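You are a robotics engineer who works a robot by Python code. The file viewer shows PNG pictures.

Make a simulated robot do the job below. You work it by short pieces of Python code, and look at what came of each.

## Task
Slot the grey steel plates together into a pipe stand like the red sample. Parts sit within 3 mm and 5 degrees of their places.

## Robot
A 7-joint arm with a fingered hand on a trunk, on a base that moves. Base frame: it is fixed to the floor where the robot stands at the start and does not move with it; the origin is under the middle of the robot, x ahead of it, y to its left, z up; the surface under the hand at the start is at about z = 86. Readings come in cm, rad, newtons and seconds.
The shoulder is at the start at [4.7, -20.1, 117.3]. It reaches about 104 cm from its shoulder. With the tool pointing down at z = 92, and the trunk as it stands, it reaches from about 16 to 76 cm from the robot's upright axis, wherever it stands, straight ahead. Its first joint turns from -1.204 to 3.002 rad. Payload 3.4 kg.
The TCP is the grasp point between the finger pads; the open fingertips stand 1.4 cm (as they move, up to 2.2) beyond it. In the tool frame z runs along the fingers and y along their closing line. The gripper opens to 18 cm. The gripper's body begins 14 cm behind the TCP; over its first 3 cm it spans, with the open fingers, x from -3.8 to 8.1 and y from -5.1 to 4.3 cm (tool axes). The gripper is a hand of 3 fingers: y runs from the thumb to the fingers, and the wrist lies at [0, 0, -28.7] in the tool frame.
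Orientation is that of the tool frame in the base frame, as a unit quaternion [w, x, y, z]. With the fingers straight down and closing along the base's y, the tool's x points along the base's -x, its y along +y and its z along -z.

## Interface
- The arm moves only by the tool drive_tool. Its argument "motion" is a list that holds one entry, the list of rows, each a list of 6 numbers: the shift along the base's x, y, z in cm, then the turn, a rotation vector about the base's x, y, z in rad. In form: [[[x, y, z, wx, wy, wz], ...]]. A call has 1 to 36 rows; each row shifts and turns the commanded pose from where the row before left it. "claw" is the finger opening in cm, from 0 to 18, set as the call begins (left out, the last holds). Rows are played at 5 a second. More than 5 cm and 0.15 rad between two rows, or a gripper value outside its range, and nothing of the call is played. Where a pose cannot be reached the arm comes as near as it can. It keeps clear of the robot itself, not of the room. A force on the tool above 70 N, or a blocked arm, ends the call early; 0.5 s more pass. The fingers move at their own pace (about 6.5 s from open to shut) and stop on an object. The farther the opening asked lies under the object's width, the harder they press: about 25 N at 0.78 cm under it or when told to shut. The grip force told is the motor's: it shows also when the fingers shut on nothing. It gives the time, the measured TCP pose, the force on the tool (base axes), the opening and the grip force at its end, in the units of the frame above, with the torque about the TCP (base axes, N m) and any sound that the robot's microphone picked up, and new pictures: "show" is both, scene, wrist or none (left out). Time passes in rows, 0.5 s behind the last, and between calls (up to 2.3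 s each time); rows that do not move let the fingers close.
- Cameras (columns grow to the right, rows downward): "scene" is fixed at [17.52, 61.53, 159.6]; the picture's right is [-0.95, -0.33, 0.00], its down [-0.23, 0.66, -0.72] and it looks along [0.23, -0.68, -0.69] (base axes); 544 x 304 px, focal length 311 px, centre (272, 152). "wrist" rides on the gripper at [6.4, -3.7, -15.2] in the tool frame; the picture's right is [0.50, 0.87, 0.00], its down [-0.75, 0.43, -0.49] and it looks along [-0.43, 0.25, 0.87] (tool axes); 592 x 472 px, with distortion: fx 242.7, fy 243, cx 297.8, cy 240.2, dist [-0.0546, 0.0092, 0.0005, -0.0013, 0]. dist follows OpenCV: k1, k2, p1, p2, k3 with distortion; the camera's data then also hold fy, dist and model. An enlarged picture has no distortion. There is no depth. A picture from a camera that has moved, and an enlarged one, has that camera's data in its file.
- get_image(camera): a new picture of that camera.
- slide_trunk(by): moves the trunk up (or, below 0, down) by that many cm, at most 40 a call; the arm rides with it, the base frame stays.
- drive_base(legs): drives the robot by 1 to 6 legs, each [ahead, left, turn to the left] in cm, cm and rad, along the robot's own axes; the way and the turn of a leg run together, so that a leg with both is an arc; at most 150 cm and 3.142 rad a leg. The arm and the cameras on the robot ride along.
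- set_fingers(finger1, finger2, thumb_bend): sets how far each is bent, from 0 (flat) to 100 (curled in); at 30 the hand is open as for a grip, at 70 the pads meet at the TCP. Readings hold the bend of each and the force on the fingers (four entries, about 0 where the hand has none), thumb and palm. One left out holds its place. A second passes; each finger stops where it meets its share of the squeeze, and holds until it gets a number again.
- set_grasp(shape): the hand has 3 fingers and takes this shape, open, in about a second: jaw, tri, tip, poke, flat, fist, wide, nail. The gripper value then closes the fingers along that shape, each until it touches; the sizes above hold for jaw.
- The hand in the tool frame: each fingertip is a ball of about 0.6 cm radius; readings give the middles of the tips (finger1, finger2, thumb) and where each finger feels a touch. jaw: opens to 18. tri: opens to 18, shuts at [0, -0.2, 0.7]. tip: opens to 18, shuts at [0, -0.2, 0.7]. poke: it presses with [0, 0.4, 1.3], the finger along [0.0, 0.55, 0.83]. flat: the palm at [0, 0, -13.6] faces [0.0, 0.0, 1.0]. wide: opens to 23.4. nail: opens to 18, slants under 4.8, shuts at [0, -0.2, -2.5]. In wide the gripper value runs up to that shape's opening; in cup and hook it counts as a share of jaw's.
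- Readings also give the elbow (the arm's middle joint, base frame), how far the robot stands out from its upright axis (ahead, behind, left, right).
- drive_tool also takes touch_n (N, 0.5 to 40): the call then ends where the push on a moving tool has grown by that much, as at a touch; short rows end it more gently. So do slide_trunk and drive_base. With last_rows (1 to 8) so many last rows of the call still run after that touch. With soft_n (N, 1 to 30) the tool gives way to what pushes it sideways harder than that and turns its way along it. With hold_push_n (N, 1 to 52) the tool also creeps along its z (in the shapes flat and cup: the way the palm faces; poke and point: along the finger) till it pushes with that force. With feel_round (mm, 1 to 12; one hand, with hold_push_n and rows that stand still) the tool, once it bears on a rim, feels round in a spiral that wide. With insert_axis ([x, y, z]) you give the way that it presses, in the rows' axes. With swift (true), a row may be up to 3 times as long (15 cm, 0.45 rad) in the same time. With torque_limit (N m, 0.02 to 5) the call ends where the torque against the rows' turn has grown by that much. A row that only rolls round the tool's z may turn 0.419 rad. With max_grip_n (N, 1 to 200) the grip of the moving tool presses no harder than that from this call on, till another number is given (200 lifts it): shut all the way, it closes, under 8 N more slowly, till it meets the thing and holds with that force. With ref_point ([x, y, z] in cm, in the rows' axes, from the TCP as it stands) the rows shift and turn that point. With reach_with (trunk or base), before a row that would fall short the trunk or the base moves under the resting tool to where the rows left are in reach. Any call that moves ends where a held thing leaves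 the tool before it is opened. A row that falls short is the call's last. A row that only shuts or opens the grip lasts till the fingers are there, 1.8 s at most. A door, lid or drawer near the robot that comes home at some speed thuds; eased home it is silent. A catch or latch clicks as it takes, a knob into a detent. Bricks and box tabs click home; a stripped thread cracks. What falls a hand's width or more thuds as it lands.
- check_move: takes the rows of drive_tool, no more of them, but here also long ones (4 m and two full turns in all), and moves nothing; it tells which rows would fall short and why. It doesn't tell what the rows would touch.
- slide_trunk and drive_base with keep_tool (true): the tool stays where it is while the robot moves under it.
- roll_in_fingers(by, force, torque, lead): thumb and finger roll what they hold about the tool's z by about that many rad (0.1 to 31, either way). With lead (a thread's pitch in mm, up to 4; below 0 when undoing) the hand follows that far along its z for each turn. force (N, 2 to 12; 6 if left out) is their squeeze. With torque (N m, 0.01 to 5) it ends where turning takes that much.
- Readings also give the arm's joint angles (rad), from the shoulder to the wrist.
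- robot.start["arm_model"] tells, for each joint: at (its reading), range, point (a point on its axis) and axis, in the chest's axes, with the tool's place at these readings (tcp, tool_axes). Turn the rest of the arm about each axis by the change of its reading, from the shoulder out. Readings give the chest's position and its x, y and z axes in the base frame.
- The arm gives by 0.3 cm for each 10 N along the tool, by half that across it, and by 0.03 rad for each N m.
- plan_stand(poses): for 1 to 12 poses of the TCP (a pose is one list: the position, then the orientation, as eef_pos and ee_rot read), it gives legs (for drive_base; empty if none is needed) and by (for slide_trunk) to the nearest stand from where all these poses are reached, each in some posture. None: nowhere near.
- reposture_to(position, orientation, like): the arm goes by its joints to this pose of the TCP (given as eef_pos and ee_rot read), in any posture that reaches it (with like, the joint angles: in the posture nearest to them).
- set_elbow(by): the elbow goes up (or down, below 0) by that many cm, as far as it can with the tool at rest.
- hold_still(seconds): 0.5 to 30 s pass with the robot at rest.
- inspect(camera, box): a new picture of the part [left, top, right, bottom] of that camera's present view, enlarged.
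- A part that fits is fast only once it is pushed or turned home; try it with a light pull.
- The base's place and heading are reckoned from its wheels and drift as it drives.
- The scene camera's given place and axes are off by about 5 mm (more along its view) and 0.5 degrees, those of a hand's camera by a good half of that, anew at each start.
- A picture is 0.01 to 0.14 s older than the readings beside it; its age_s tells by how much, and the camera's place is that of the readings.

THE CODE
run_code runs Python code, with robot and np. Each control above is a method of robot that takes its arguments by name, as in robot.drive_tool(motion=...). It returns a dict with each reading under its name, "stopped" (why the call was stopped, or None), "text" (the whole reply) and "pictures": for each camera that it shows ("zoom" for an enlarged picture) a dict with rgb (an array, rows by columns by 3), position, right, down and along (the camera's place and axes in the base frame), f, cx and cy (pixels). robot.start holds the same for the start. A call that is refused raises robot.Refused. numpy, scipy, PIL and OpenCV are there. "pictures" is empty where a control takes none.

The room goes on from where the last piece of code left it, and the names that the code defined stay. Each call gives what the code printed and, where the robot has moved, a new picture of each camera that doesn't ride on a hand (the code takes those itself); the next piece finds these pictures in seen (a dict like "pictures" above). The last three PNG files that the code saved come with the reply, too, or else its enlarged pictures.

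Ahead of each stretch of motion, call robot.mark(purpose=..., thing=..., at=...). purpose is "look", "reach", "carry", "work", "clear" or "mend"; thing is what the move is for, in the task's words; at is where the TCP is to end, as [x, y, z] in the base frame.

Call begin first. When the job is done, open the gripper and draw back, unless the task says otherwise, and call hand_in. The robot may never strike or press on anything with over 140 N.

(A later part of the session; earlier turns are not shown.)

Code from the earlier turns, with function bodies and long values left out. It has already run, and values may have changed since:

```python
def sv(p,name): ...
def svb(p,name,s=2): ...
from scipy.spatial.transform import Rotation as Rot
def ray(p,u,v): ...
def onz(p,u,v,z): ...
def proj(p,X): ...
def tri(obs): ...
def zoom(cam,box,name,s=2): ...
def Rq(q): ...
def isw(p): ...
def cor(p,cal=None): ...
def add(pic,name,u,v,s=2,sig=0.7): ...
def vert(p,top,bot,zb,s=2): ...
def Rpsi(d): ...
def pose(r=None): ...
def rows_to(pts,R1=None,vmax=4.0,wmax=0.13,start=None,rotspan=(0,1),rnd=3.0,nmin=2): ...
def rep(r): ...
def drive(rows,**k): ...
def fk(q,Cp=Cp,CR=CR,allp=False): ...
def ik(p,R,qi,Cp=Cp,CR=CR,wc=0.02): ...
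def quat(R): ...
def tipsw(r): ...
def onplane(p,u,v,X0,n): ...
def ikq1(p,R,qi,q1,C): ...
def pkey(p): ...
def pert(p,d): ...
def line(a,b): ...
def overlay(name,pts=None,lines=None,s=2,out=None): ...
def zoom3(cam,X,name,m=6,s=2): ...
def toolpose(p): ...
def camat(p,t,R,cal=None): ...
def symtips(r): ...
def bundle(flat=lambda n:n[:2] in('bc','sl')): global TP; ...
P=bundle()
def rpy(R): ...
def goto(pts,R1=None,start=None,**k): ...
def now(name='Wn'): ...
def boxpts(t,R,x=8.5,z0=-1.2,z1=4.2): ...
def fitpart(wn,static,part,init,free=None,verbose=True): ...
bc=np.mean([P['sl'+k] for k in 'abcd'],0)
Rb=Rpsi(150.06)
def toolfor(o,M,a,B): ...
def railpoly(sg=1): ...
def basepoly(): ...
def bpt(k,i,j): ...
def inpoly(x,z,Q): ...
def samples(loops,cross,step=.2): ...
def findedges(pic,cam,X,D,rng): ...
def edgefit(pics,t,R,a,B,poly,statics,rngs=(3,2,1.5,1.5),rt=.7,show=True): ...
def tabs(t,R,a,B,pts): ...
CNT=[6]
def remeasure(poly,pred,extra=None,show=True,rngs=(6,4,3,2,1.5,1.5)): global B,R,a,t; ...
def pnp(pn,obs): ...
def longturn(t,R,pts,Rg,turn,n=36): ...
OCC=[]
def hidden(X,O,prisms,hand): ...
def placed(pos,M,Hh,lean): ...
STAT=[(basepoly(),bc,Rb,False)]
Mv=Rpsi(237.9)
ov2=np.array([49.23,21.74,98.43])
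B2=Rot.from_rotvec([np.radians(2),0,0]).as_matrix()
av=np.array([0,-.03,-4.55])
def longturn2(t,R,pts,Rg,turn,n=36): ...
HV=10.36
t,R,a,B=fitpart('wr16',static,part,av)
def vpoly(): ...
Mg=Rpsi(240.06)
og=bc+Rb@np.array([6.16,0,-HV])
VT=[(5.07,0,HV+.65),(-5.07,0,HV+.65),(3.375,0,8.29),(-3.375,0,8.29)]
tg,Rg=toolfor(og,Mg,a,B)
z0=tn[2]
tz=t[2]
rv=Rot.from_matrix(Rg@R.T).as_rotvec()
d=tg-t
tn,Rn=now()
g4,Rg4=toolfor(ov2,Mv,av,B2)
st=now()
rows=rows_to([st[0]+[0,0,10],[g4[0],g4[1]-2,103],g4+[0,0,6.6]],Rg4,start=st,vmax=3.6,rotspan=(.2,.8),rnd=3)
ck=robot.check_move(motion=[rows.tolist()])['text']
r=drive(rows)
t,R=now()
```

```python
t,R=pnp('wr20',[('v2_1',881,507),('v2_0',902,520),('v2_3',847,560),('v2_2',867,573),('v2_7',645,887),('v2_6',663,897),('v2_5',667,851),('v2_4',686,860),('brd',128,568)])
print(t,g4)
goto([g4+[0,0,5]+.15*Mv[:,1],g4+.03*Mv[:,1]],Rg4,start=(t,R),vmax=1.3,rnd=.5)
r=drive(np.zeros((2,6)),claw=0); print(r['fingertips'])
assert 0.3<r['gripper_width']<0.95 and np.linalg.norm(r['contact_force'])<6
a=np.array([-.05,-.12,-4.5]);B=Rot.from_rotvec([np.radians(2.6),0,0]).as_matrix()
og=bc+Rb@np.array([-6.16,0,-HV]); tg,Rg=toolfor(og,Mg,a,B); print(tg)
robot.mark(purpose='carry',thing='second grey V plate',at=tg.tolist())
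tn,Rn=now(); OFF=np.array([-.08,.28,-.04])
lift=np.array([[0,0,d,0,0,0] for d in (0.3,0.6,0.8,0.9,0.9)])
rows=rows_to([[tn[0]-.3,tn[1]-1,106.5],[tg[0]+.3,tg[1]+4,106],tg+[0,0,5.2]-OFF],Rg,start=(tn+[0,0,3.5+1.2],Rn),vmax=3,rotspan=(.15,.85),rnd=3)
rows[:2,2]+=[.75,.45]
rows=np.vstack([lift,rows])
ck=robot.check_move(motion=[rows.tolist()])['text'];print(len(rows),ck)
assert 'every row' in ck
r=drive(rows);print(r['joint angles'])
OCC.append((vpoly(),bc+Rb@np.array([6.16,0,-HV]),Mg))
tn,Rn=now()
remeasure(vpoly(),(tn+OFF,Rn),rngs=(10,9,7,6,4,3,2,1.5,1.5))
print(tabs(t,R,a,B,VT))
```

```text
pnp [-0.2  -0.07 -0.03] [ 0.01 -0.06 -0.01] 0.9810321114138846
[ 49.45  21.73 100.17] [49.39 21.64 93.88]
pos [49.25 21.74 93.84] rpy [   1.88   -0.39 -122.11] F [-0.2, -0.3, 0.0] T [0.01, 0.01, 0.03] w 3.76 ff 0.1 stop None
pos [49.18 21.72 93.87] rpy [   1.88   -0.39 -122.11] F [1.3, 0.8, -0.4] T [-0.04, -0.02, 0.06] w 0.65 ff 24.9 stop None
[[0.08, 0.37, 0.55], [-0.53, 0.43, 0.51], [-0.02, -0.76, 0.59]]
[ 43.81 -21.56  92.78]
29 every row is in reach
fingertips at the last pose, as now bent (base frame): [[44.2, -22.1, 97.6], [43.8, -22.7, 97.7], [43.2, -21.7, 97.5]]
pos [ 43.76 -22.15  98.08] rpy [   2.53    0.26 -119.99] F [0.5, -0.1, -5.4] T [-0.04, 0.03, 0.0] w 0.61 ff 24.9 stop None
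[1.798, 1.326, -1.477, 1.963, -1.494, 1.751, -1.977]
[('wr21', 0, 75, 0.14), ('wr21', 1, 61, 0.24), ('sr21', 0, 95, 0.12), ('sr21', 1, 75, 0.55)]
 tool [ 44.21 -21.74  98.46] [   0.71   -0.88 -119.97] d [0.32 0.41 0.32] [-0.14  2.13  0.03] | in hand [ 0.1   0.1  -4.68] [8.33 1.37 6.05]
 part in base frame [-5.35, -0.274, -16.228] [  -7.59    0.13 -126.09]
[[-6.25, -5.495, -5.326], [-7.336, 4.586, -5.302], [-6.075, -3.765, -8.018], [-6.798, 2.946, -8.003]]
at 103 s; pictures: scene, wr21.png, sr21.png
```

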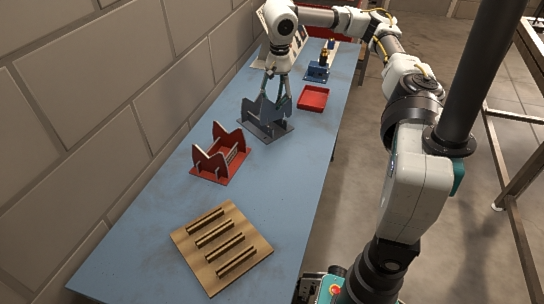

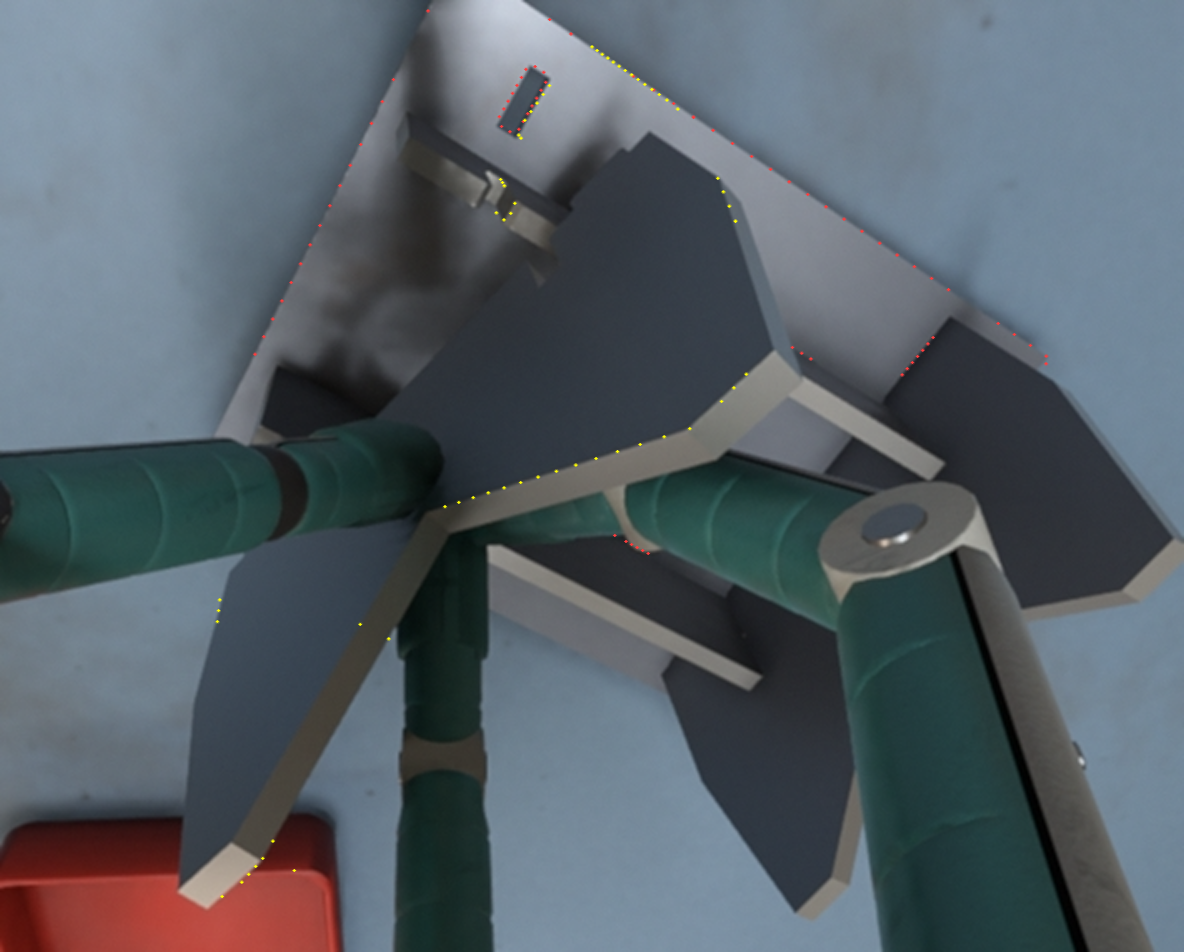

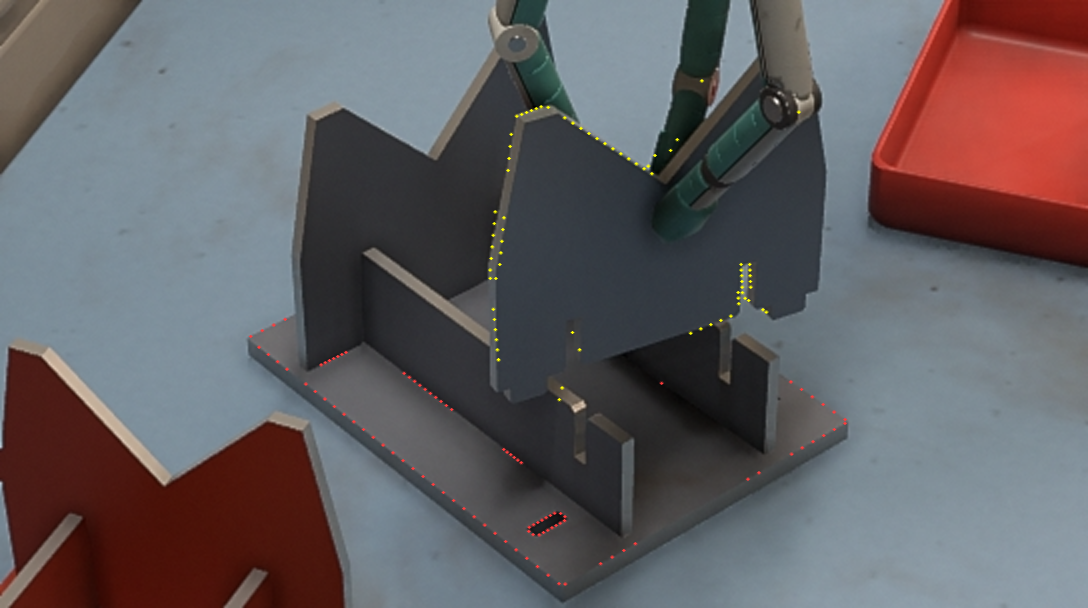

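```python
print(r['text'])
part=[('wr21',(5.17,-.25,0),776,350),('wr21',(5.17,.25,0),804,378),('wr21',(3.95,-.25,0),691,429),('wr21',(3.95,.25,0),719,458),('wr21',(-3.95,-.25,0),233,841),('wr21',(-3.95,.25,0),260,858),('wr21',(-5.17,-.25,0),178,891),('wr21',(-5.17,.25,0),206,909),('wr21',(6.26,-.25,HV),649,132),('wr21',(6.26,-.25,5.43),719,179),('wr21',(-6.26,-.25,HV),229,576),('wr21',(0,-.25,3.93),426,513),
('sr21',(5.17,.25,0),515,117),('sr21',(5.17,-.25,0),523,124),('sr21',(6.26,-.25,HV),498,393),('sr21',(-6.26,-.25,HV),818,290),('sr21',(-6.26,-.25,5.43),827,175),('sr21',(0,-.25,3.93),667,183)]
static=[('wr21',bpt(*k),u,v) for k,u,v in [(('c',-1,-1),531,66),(('c',1,-1),550,79),(('c',1,1),517,139),(('c',-1,1),497,126),(('o',1,-1),1048,361)]]
o1=bc+Rb@np.array([6.19,0,-HV])
static+=[('wr21',o1+Mg@np.array(m),u,v) for m,u,v in [((6.26,-.25,HV),951,317),((-6.26,-.25,HV),663,677)]]
t,R,a,B=fitpart('wr21',static,part,av)
t,R,a,B=edgefit(['wr21','sr21'],t,R,a,B,vpoly(),STAT,show=False);print(tabs(t,R,a,B,VT))
remeasure(vpoly(),(t,R));print(tabs(t,R,a,B,VT))
```

```text
clock: 103.1
eef_pos: [43.76, -22.15, 98.08]
ee_rot: [0.018, 0.866, 0.5, 0.013]
contact_force: [0.5, -0.1, -5.4]
torque: [-0.04, 0.03, 0.0]
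gripper_width: 0.61
finger_force: 24.9
shape: jaw
bend: [71.0, 70.0, 68.0]
finger forces: [0.1, 0.0, 0.0, 0.1, 24.1, 0.0]
fingertips: [[-0.04, 0.46, 0.64], [-0.81, 0.24, 0.52], [-0.02, -0.76, 0.59]]
touch: [-, -, [-0.07, -0.4, 0.56]]
joint angles: [1.798, 1.326, -1.477, 1.963, -1.494, 1.751, -1.977]
elbow: [16.28, -44.66, 120.19]
joints allow a turn about the tool's z of: [4.887, -0.873]
trunk travel left (down, up): [-28.6, 25.6]
robot x, y, heading: [0.2, 12.08, -0.004]
stands out: [51.9, 25.8, 25.8, 64.7]
chest position: [2.94, 11.3, 118.03]
chest axes: [[0.9962, -0.0023, -0.0871], [0.0028, 1.0, 0.0059], [0.0871, -0.0062, 0.9962]]
rms 0.86 max 2.4 tool [ 43.8  -21.76  97.98] [   2.37    0.42 -120.02] d [-0.09  0.38 -0.16] [ 0.16  0.04 -0.02]
 in hand [-0.02  0.07 -4.64] [ 2.33 -0.73 13.3 ] world [ 43.67 -21.75 102.62] [  -0.02   -0.04 -133.34] free []
[('wr21', 0, 78, 0.14), ('wr21', 1, 173, 0.23), ('sr21', 0, 95, 0.12), ('sr21', 1, 196, 0.13)]
 tool [ 43.82 -21.79  97.98] [   2.36    0.37 -120.01] d [-0.07  0.35 -0.16] [ 0.12  0.08 -0.  ] | in hand [-0.06  0.07 -4.62] [ 2.39 -0.39 13.07]
 part in base frame [-5.834, 0.229, -15.684] [  -0.11    0.24 -133.08]
[[-4.691, -4.758, -4.695], [-6.997, 5.116, -4.652], [-5.074, -3.095, -7.408], [-6.609, 3.478, -7.38]]
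[('wr22', 0, 84, 0.13), ('wr22', 1, 175, 0.14), ('sr22', 0, 97, 0.12), ('sr22', 1, 192, 0.24)]
 tool [ 43.82 -21.78  97.99] [   2.37    0.36 -120.02] d [-0.07  0.36 -0.15] [ 0.1   0.07 -0.02] | in hand [-0.06  0.07 -4.61] [ 2.4  -0.39 13.08]
 part in base frame [-5.84, 0.225, -15.685] [  -0.11    0.23 -133.11]
[[-4.695, -4.758, -4.695], [-7.005, 5.115, -4.655], [-5.079, -3.096, -7.408], [-6.616, 3.476, -7.381]]
at 103 s; pictures: wr22.png, sr22.png
```

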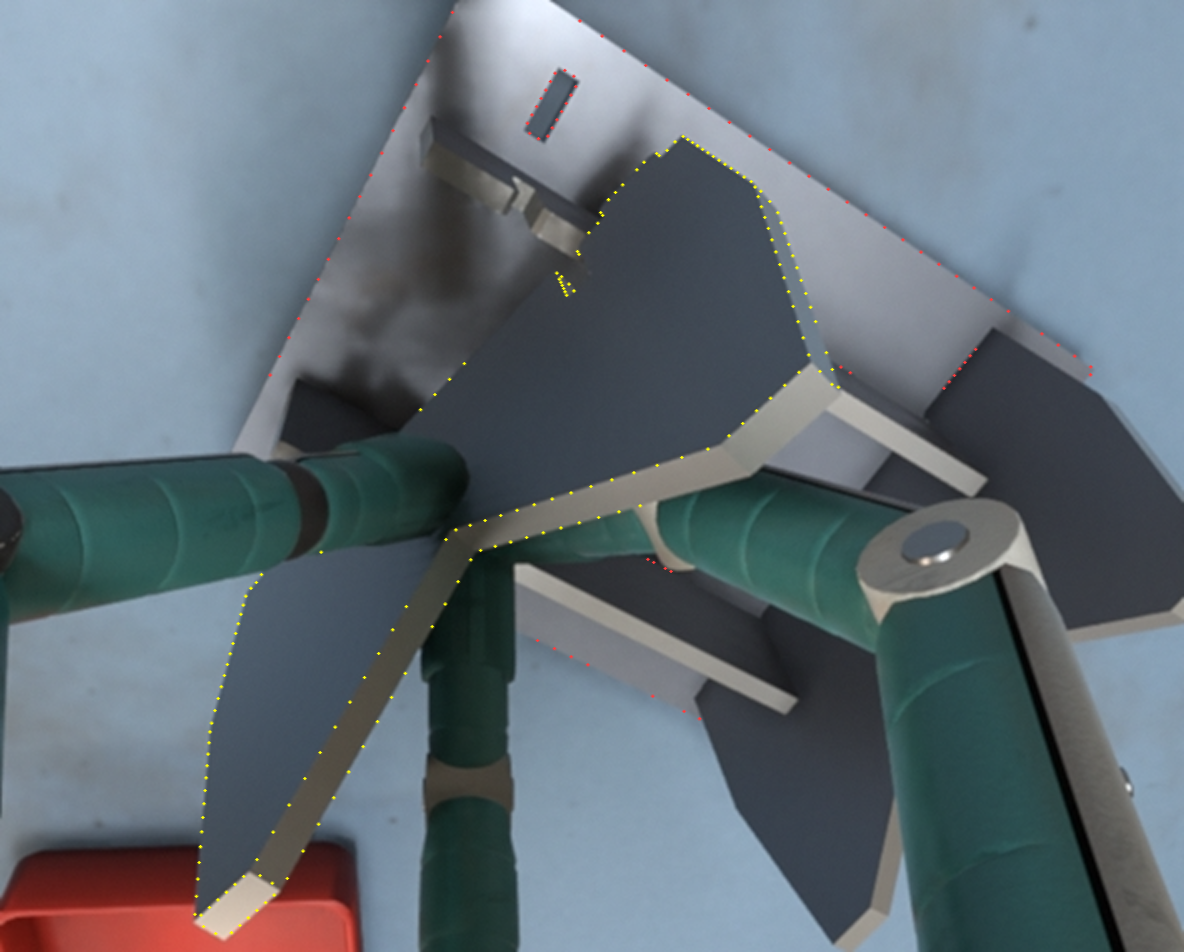

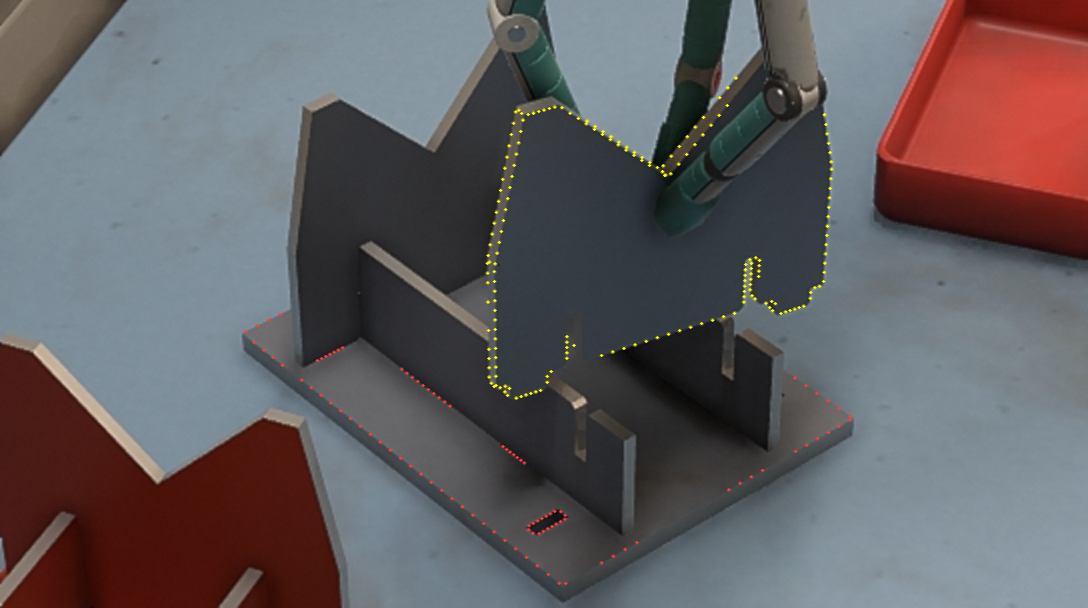

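```python
tg,Rg=toolfor(og,Mg,a,B)
robot.mark(purpose='carry',thing='second grey V plate',at=tg.tolist())
goto([tg+[0,0,4.45]],Rg,start=(t,R),vmax=.4,wmax=.06)
tn,Rn=now()
remeasure(vpoly(),(tg+[0,0,4.45],Rg),rngs=(9,7,6,4,3,2,1.5,1.5))
print(tabs(t,R,a,B,VT))
```

```text
pos [ 43.57 -21.59  97.29] rpy [   2.43    0.2  -107.24] F [0.9, 0.2, -3.5] T [0.0, -0.02, 0.01] w 0.61 ff 25.0 stop None
[('wr23', 0, 56, 0.37), ('wr23', 1, 170, 0.17), ('sr23', 0, 105, 0.12), ('sr23', 1, 216, 0.13)]
 tool [ 43.6  -21.39  97.1 ] [   2.32    0.31 -107.2 ] d [-0.13  0.2   0.01] [ 0.15  0.03 -0.06] | in hand [-0.05  0.07 -4.62] [ 2.43 -0.4  13.18]
 part in base frame [-6.204, 0.013, -14.802] [  -0.17    0.16 -120.38]
[[-6.197, -5.087, -3.806], [-6.275, 5.052, -3.779], [-6.202, -3.385, -6.522], [-6.254, 3.365, -6.503]]
at 105 s; pictures: scene, wr23.png, sr23.png
```

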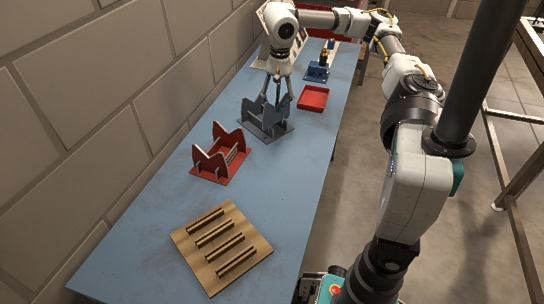

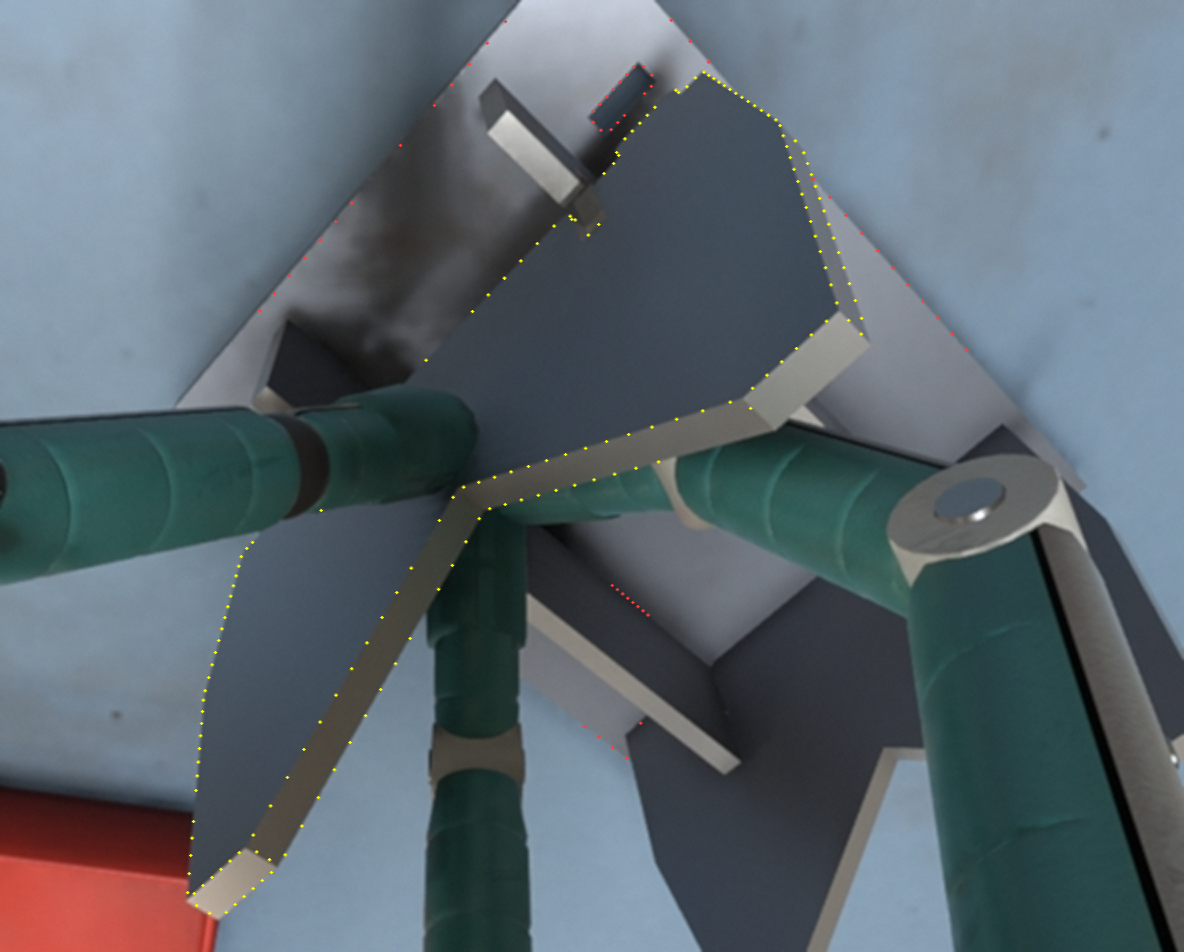

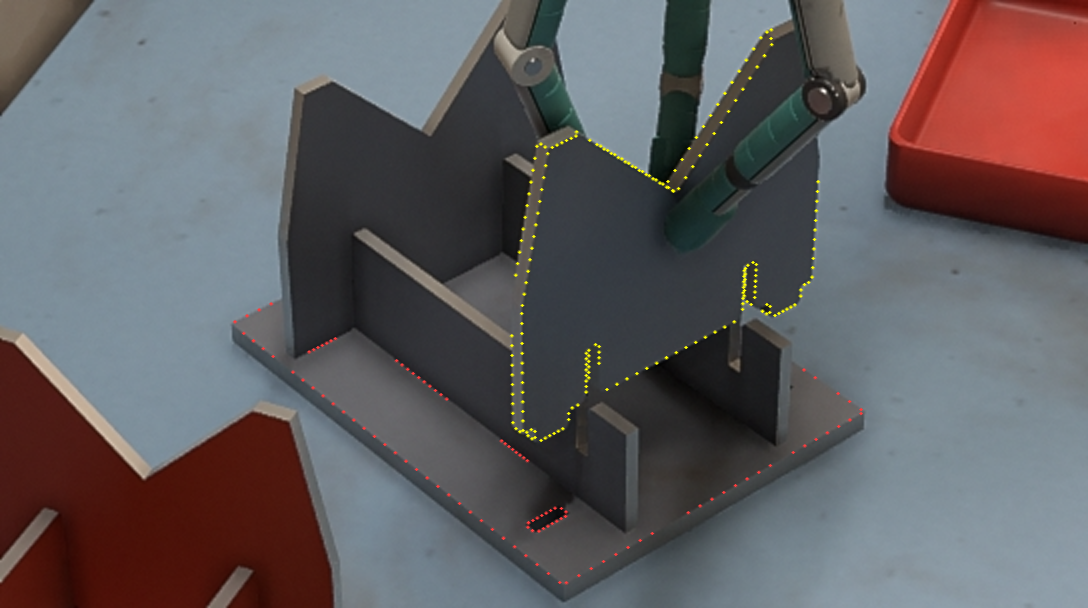

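```python
tg,Rg=toolfor(og,Mg,a,B); z0=tn[2]; tz=t[2]
goto([tg+[0,0,2.4]],Rg,start=(t,R),vmax=.35,touch_n=6)
tn,Rn=now()
remeasure(vpoly(),(np.r_[tg[:2],tz+tn[2]-z0],Rg))
print(tabs(t,R,a,B,VT))
```

```text
pos [ 43.61 -21.63  95.3 ] rpy [   2.5    -0.29 -106.52] F [0.5, -0.6, -5.3] T [-0.01, -0.04, -0.02] w 0.61 ff 25.2 stop None
[('wr24', 0, 46, 0.38), ('wr24', 1, 170, 0.13), ('sr24', 0, 100, 0.12), ('sr24', 1, 178, 0.15)]
 tool [ 43.72 -21.3   95.16] [   2.44   -0.11 -106.51] d [ 0.05  0.25 -0.  ] [ 0.12 -0.    0.07] | in hand [-0.06  0.07 -4.62] [ 2.41 -0.36 13.38]
 part in base frame [-6.156, -0.155, -12.856] [   0.05   -0.18 -119.9 ]
[[-6.15, -5.19, -1.83], [-6.142, 4.95, -1.862], [-6.151, -3.503, -4.555], [-6.146, 3.247, -4.576]]
at 107 s; pictures: scene, wr24.png, sr24.png
```

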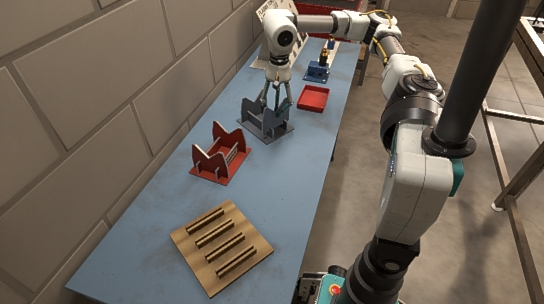

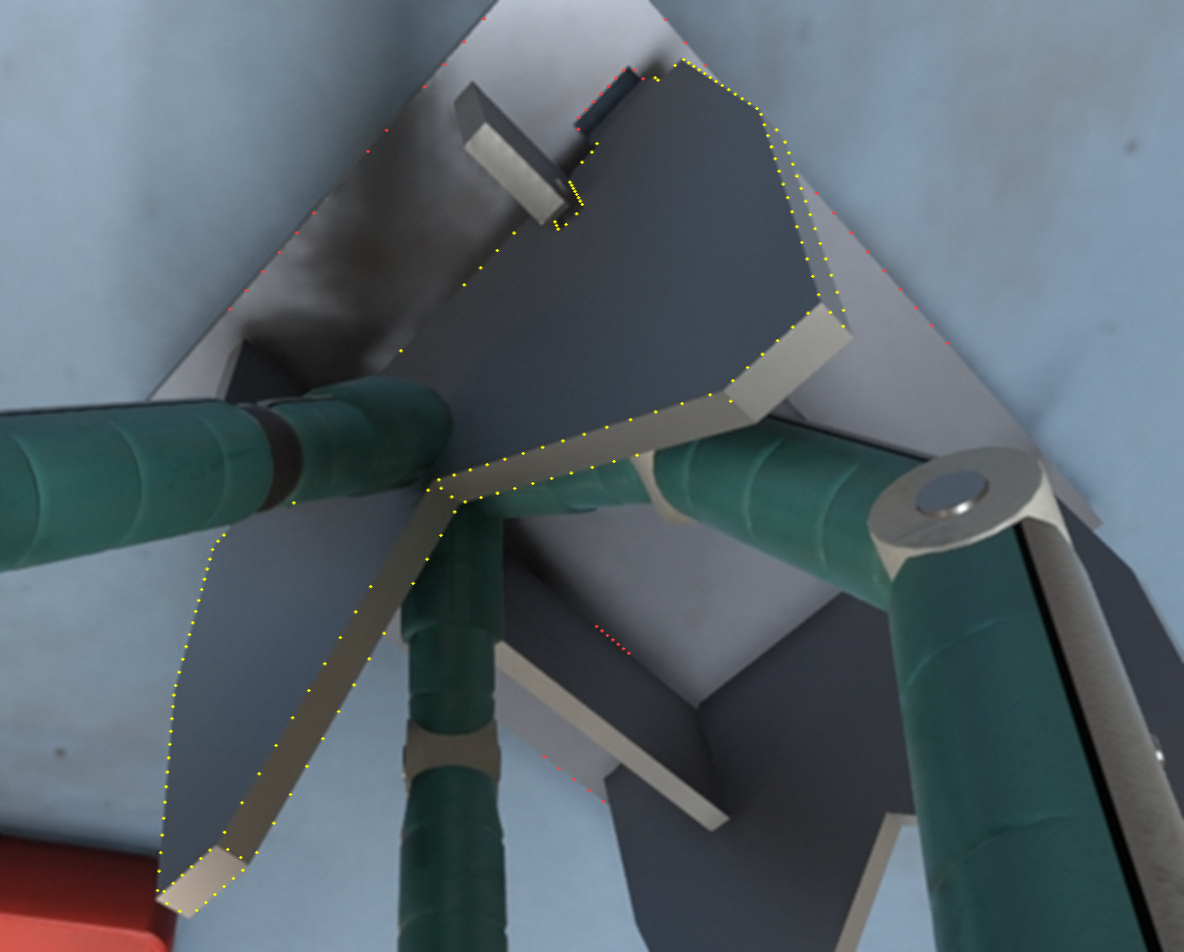

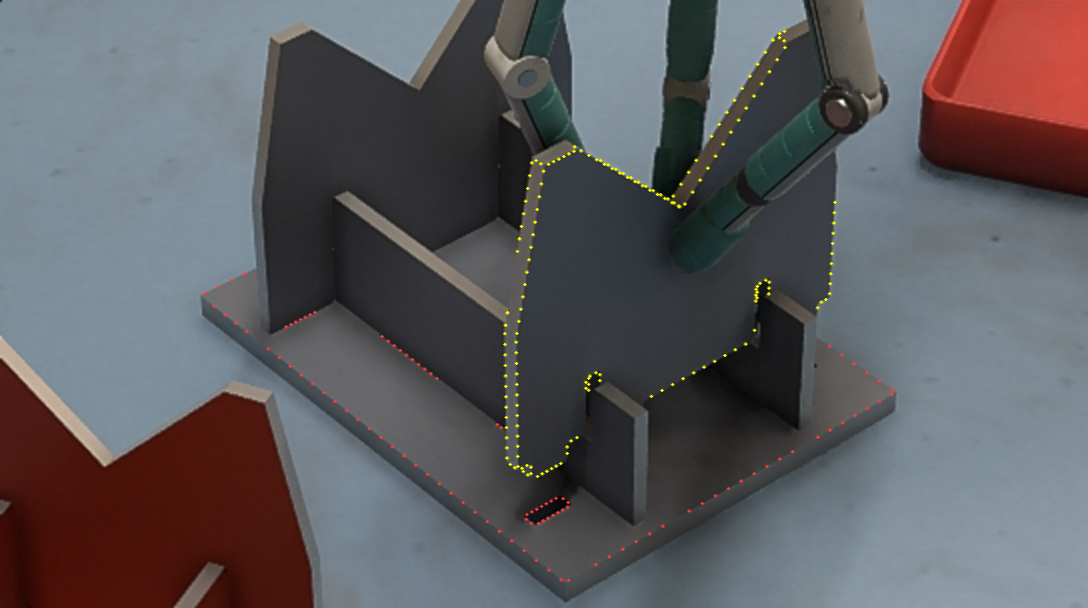

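```python
z0=tn[2]; tz=t[2]; d=Rb@np.array([0,.12,0])
robot.mark(purpose='work',thing='second grey V plate',at=tg.tolist())
rows=[[d[0]/2,d[1]/2,-.08,0,0,0]]*2+[[0,0,-.15,0,0,0]]*3+[[0,0,-.2,0,0,0]]*5+[[0,0,-.15,0,0,0]]*8
r=drive(rows,touch_n=9)
tn,Rn=now()
remeasure(vpoly(),(t+d+[0,0,tn[2]-z0],R))
print(tabs(t,R,a,B,VT))
```

```text
pos [ 43.63 -21.72  92.75] rpy [   2.57   -0.2  -106.43] F [-0.2, -0.6, 1.9] T [0.01, 0.03, 0.08] w 0.64 ff 24.6 stop None
[('wr25', 0, 44, 0.16), ('wr25', 1, 156, 0.13), ('sr25', 0, 86, 0.12), ('sr25', 1, 142, 0.13)]
 tool [ 43.66 -21.42  92.65] [   2.66    0.03 -106.4 ] d [-0.11  0.2  -0.02] [ 0.16 -0.18  0.06] | in hand [-0.1   0.04 -4.65] [ 2.46 -0.19 13.76]
 part in base frame [-6.174, 0.039, -10.38] [   0.16    0.18 -120.16]
[[-6.123, -5.065, 0.614], [-6.161, 5.074, 0.646], [-6.137, -3.362, -2.101], [-6.163, 3.388, -2.08]]
at 111 s; pictures: scene, wr25.png, sr25.png
```

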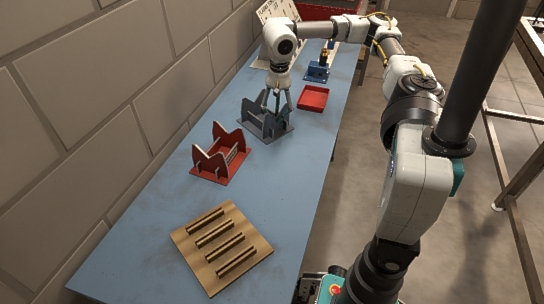

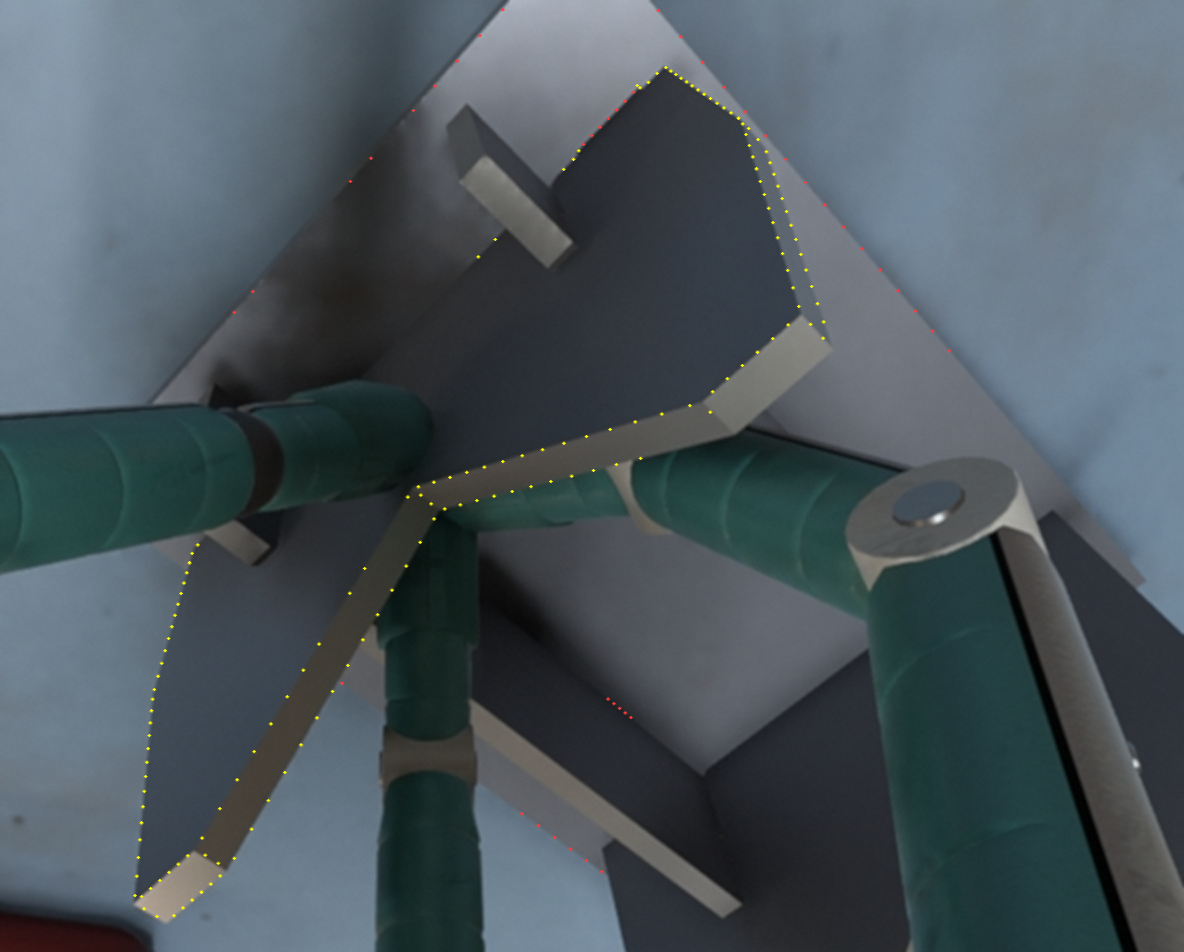

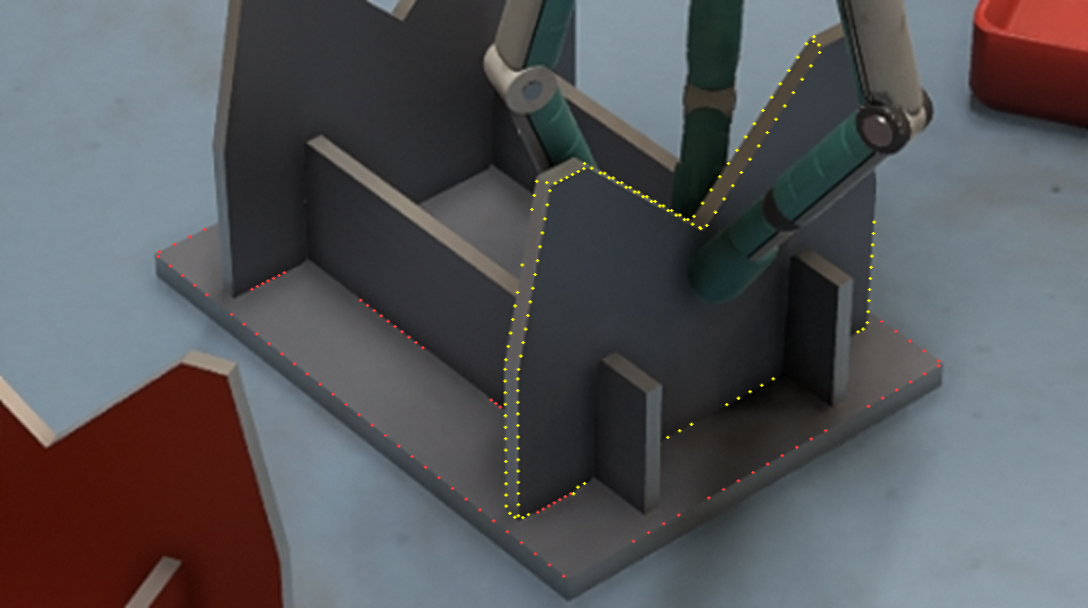

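```python
end=t+[-4,-2,17]
robot.mark(purpose='clear',thing='second grey V plate',at=end.tolist())
r=drive(np.zeros((1,6)),claw=4.5)
assert r['gripper_width']>3.8
n_=Mg[:,1]
first=np.array([[*(n_[:2]*.3),.2,0,0,-.04],[*(n_[:2]*.3),.5,0,0,-.06],[0,0,1,0,0,-.06],[0,0,1.6,0,0,-.03],[0,0,2,0,0,0],[0,0,2.2,0,0,0],[-.4,-.1,2.2,0,0,0],[-.9,-.3,2.2,0,0,0],[-1.2,-.5,2,0,0,0],[-1.1,-.4,1.6,0,0,0],[-.6,-.3,1,0,0,0],[-.3,-.1,.5,0,0,0]])
r=drive(first)
tn,Rn=now()
parts={'rail1':(railpoly(),bc+Rb@np.array([0,3.375,-4.11]),Rb),'rail2':(railpoly(),bc+Rb@np.array([0,-3.375,-4.11]),Rpsi(-29.94)),'v1':(vpoly(),bc+Rb@np.array([6.16,0,-HV]),Mg),'v2':(vpoly(),bc+Rb@np.array([-6.16,0,-HV]),Mg)}
X=np.vstack([np.vstack(p)@M.T+o for p,o,M in parts.values()]+[np.vstack(basepoly())@Rb.T+bc])
zoom3('wrist',X,'wfin',m=8); zoom3('scene',X,'sfin',m=3)
tt,RR=tn+OFF,Rn
for k in ('v1','v2','rail1','rail2'):
    p,o,M=parts[k]; OCC[:]=[v for kk,v in parts.items() if kk!=k]; print(k)
    tt,RR,_,_=edgefit(['wfin','sfin'],tt,RR,RR.T@(o-tt),RR.T@M,p,STAT,rngs=(5,3,2,1.5),rt=2.85,show=False)
zoom('scene',[165,85,335,200],'both')
```

```text
pos [ 43.63 -21.7   92.74] rpy [   2.48   -0.13 -106.52] F [-0.5, -0.1, -0.7] T [0.03, 0.0, 0.02] w 4.5 ff 0.1 stop None
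pos [ 39.59 -23.81 109.48] rpy [   2.93   -0.03 -117.58] F [0.2, -0.4, 0.5] T [-0.03, -0.01, -0.02] w 4.49 ff 0.0 stop None
v1
[('wfin', 0, 91, 0.1), ('wfin', 1, 108, 0.21), ('sfin', 0, 90, 0.12), ('sfin', 1, 187, 0.12)]
 tool [ 39.72 -23.5  109.25] [   2.84    0.13 -117.34] d [ 0.03  0.2  -0.12] [0.19 0.   0.05] | in hand [ 2.96 14.16 12.73] [2.97 0.02 2.3 ]
 part in base frame [6.205, 0.015, -10.329] [  -0.14    0.2  -119.64]
v2
[('wfin', 0, 90, 0.07), ('wfin', 1, 185, 0.13), ('sfin', 0, 90, 0.12), ('sfin', 1, 186, 0.13)]
 tool [ 39.75 -23.65 109.26] [   2.6     0.42 -117.28] d [ 0.06  0.04 -0.12] [0.56 0.08 0.11] | in hand [ 3.48  1.85 12.12] [ 2.82 -0.12  2.84]
 part in base frame [-6.076, 0.122, -10.346] [  -0.24    0.36 -120.12]
rail1
[('wfin', 0, 90, 0.08), ('wfin', 1, 78, 0.25), ('sfin', 0, 90, 0.12), ('sfin', 1, 101, 0.13)]
 tool [ 39.68 -23.62 109.2 ] [   2.79    0.42 -117.31] d [-0.01  0.08 -0.17] [ 0.47 -0.09  0.08] | in hand [-0.14  7.5  18.55] [ 2.04 -2.41 92.55]
 part in base frame [0.007, 3.41, -4.125] [ -0.25  -0.04 150.12]
rail2
[('wfin', 0, 90, 0.1), ('wfin', 1, 139, 0.21), ('sfin', 0, 77, 0.13), ('sfin', 1, 112, 0.13)]
 tool [ 39.71 -23.09 109.17] [   3.38   -0.74 -117.4 ] d [ 0.02  0.61 -0.2 ] [-0.83 -0.09 -0.01] | in hand [ 6.59  7.74 18.43] [  1.81   3.63 -87.44]
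 part in base frame [-0.101, -3.418, -4.229] [  0.49   0.09 -29.88]
at 115 s; pictures: scene, wfin.png, sfin.png, both.png
```

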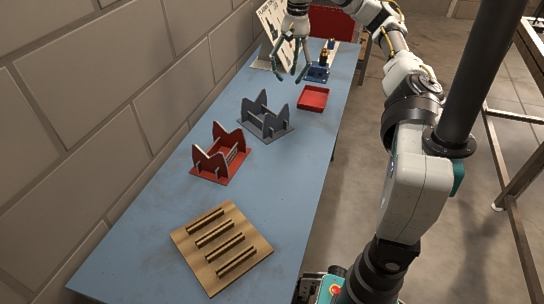

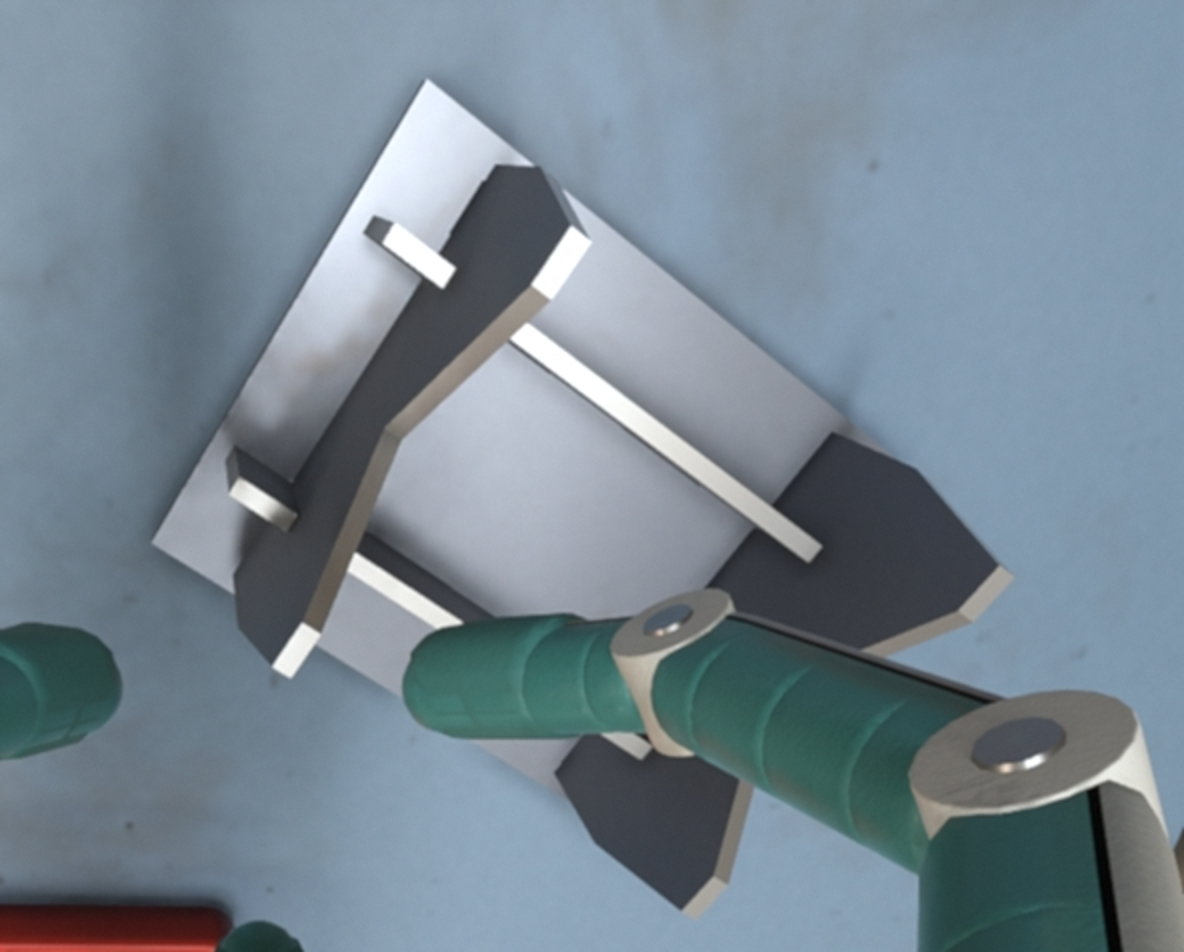

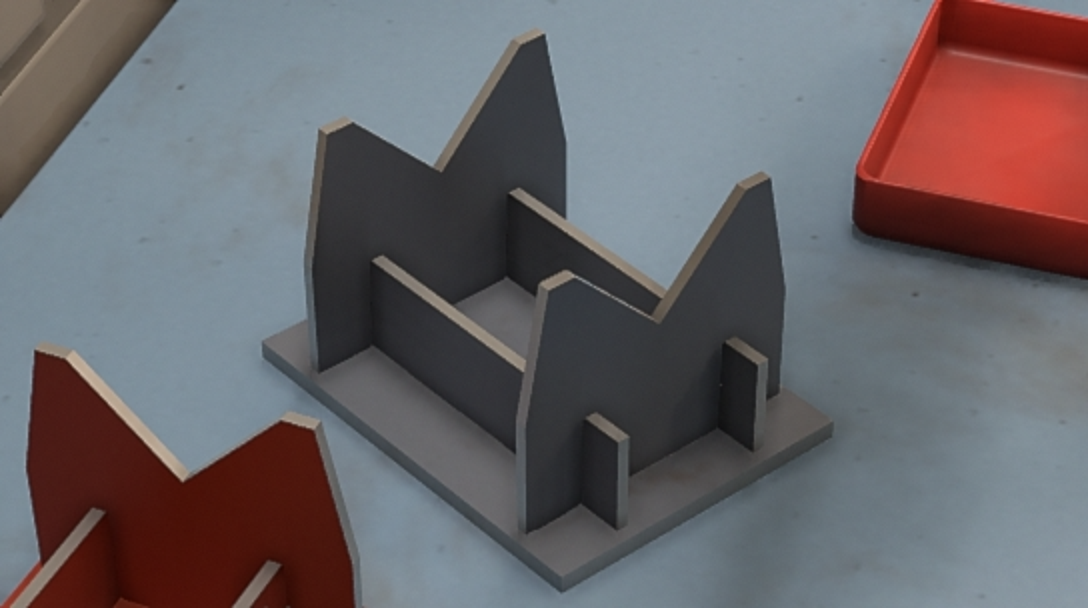

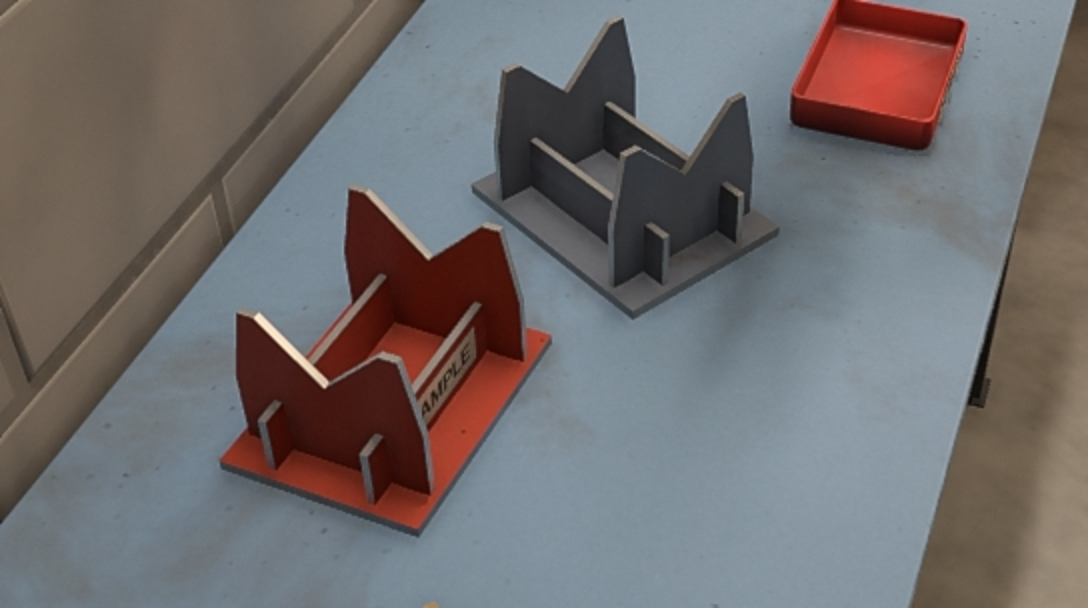

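Request:
hand_in()

```text
Handed in.
```

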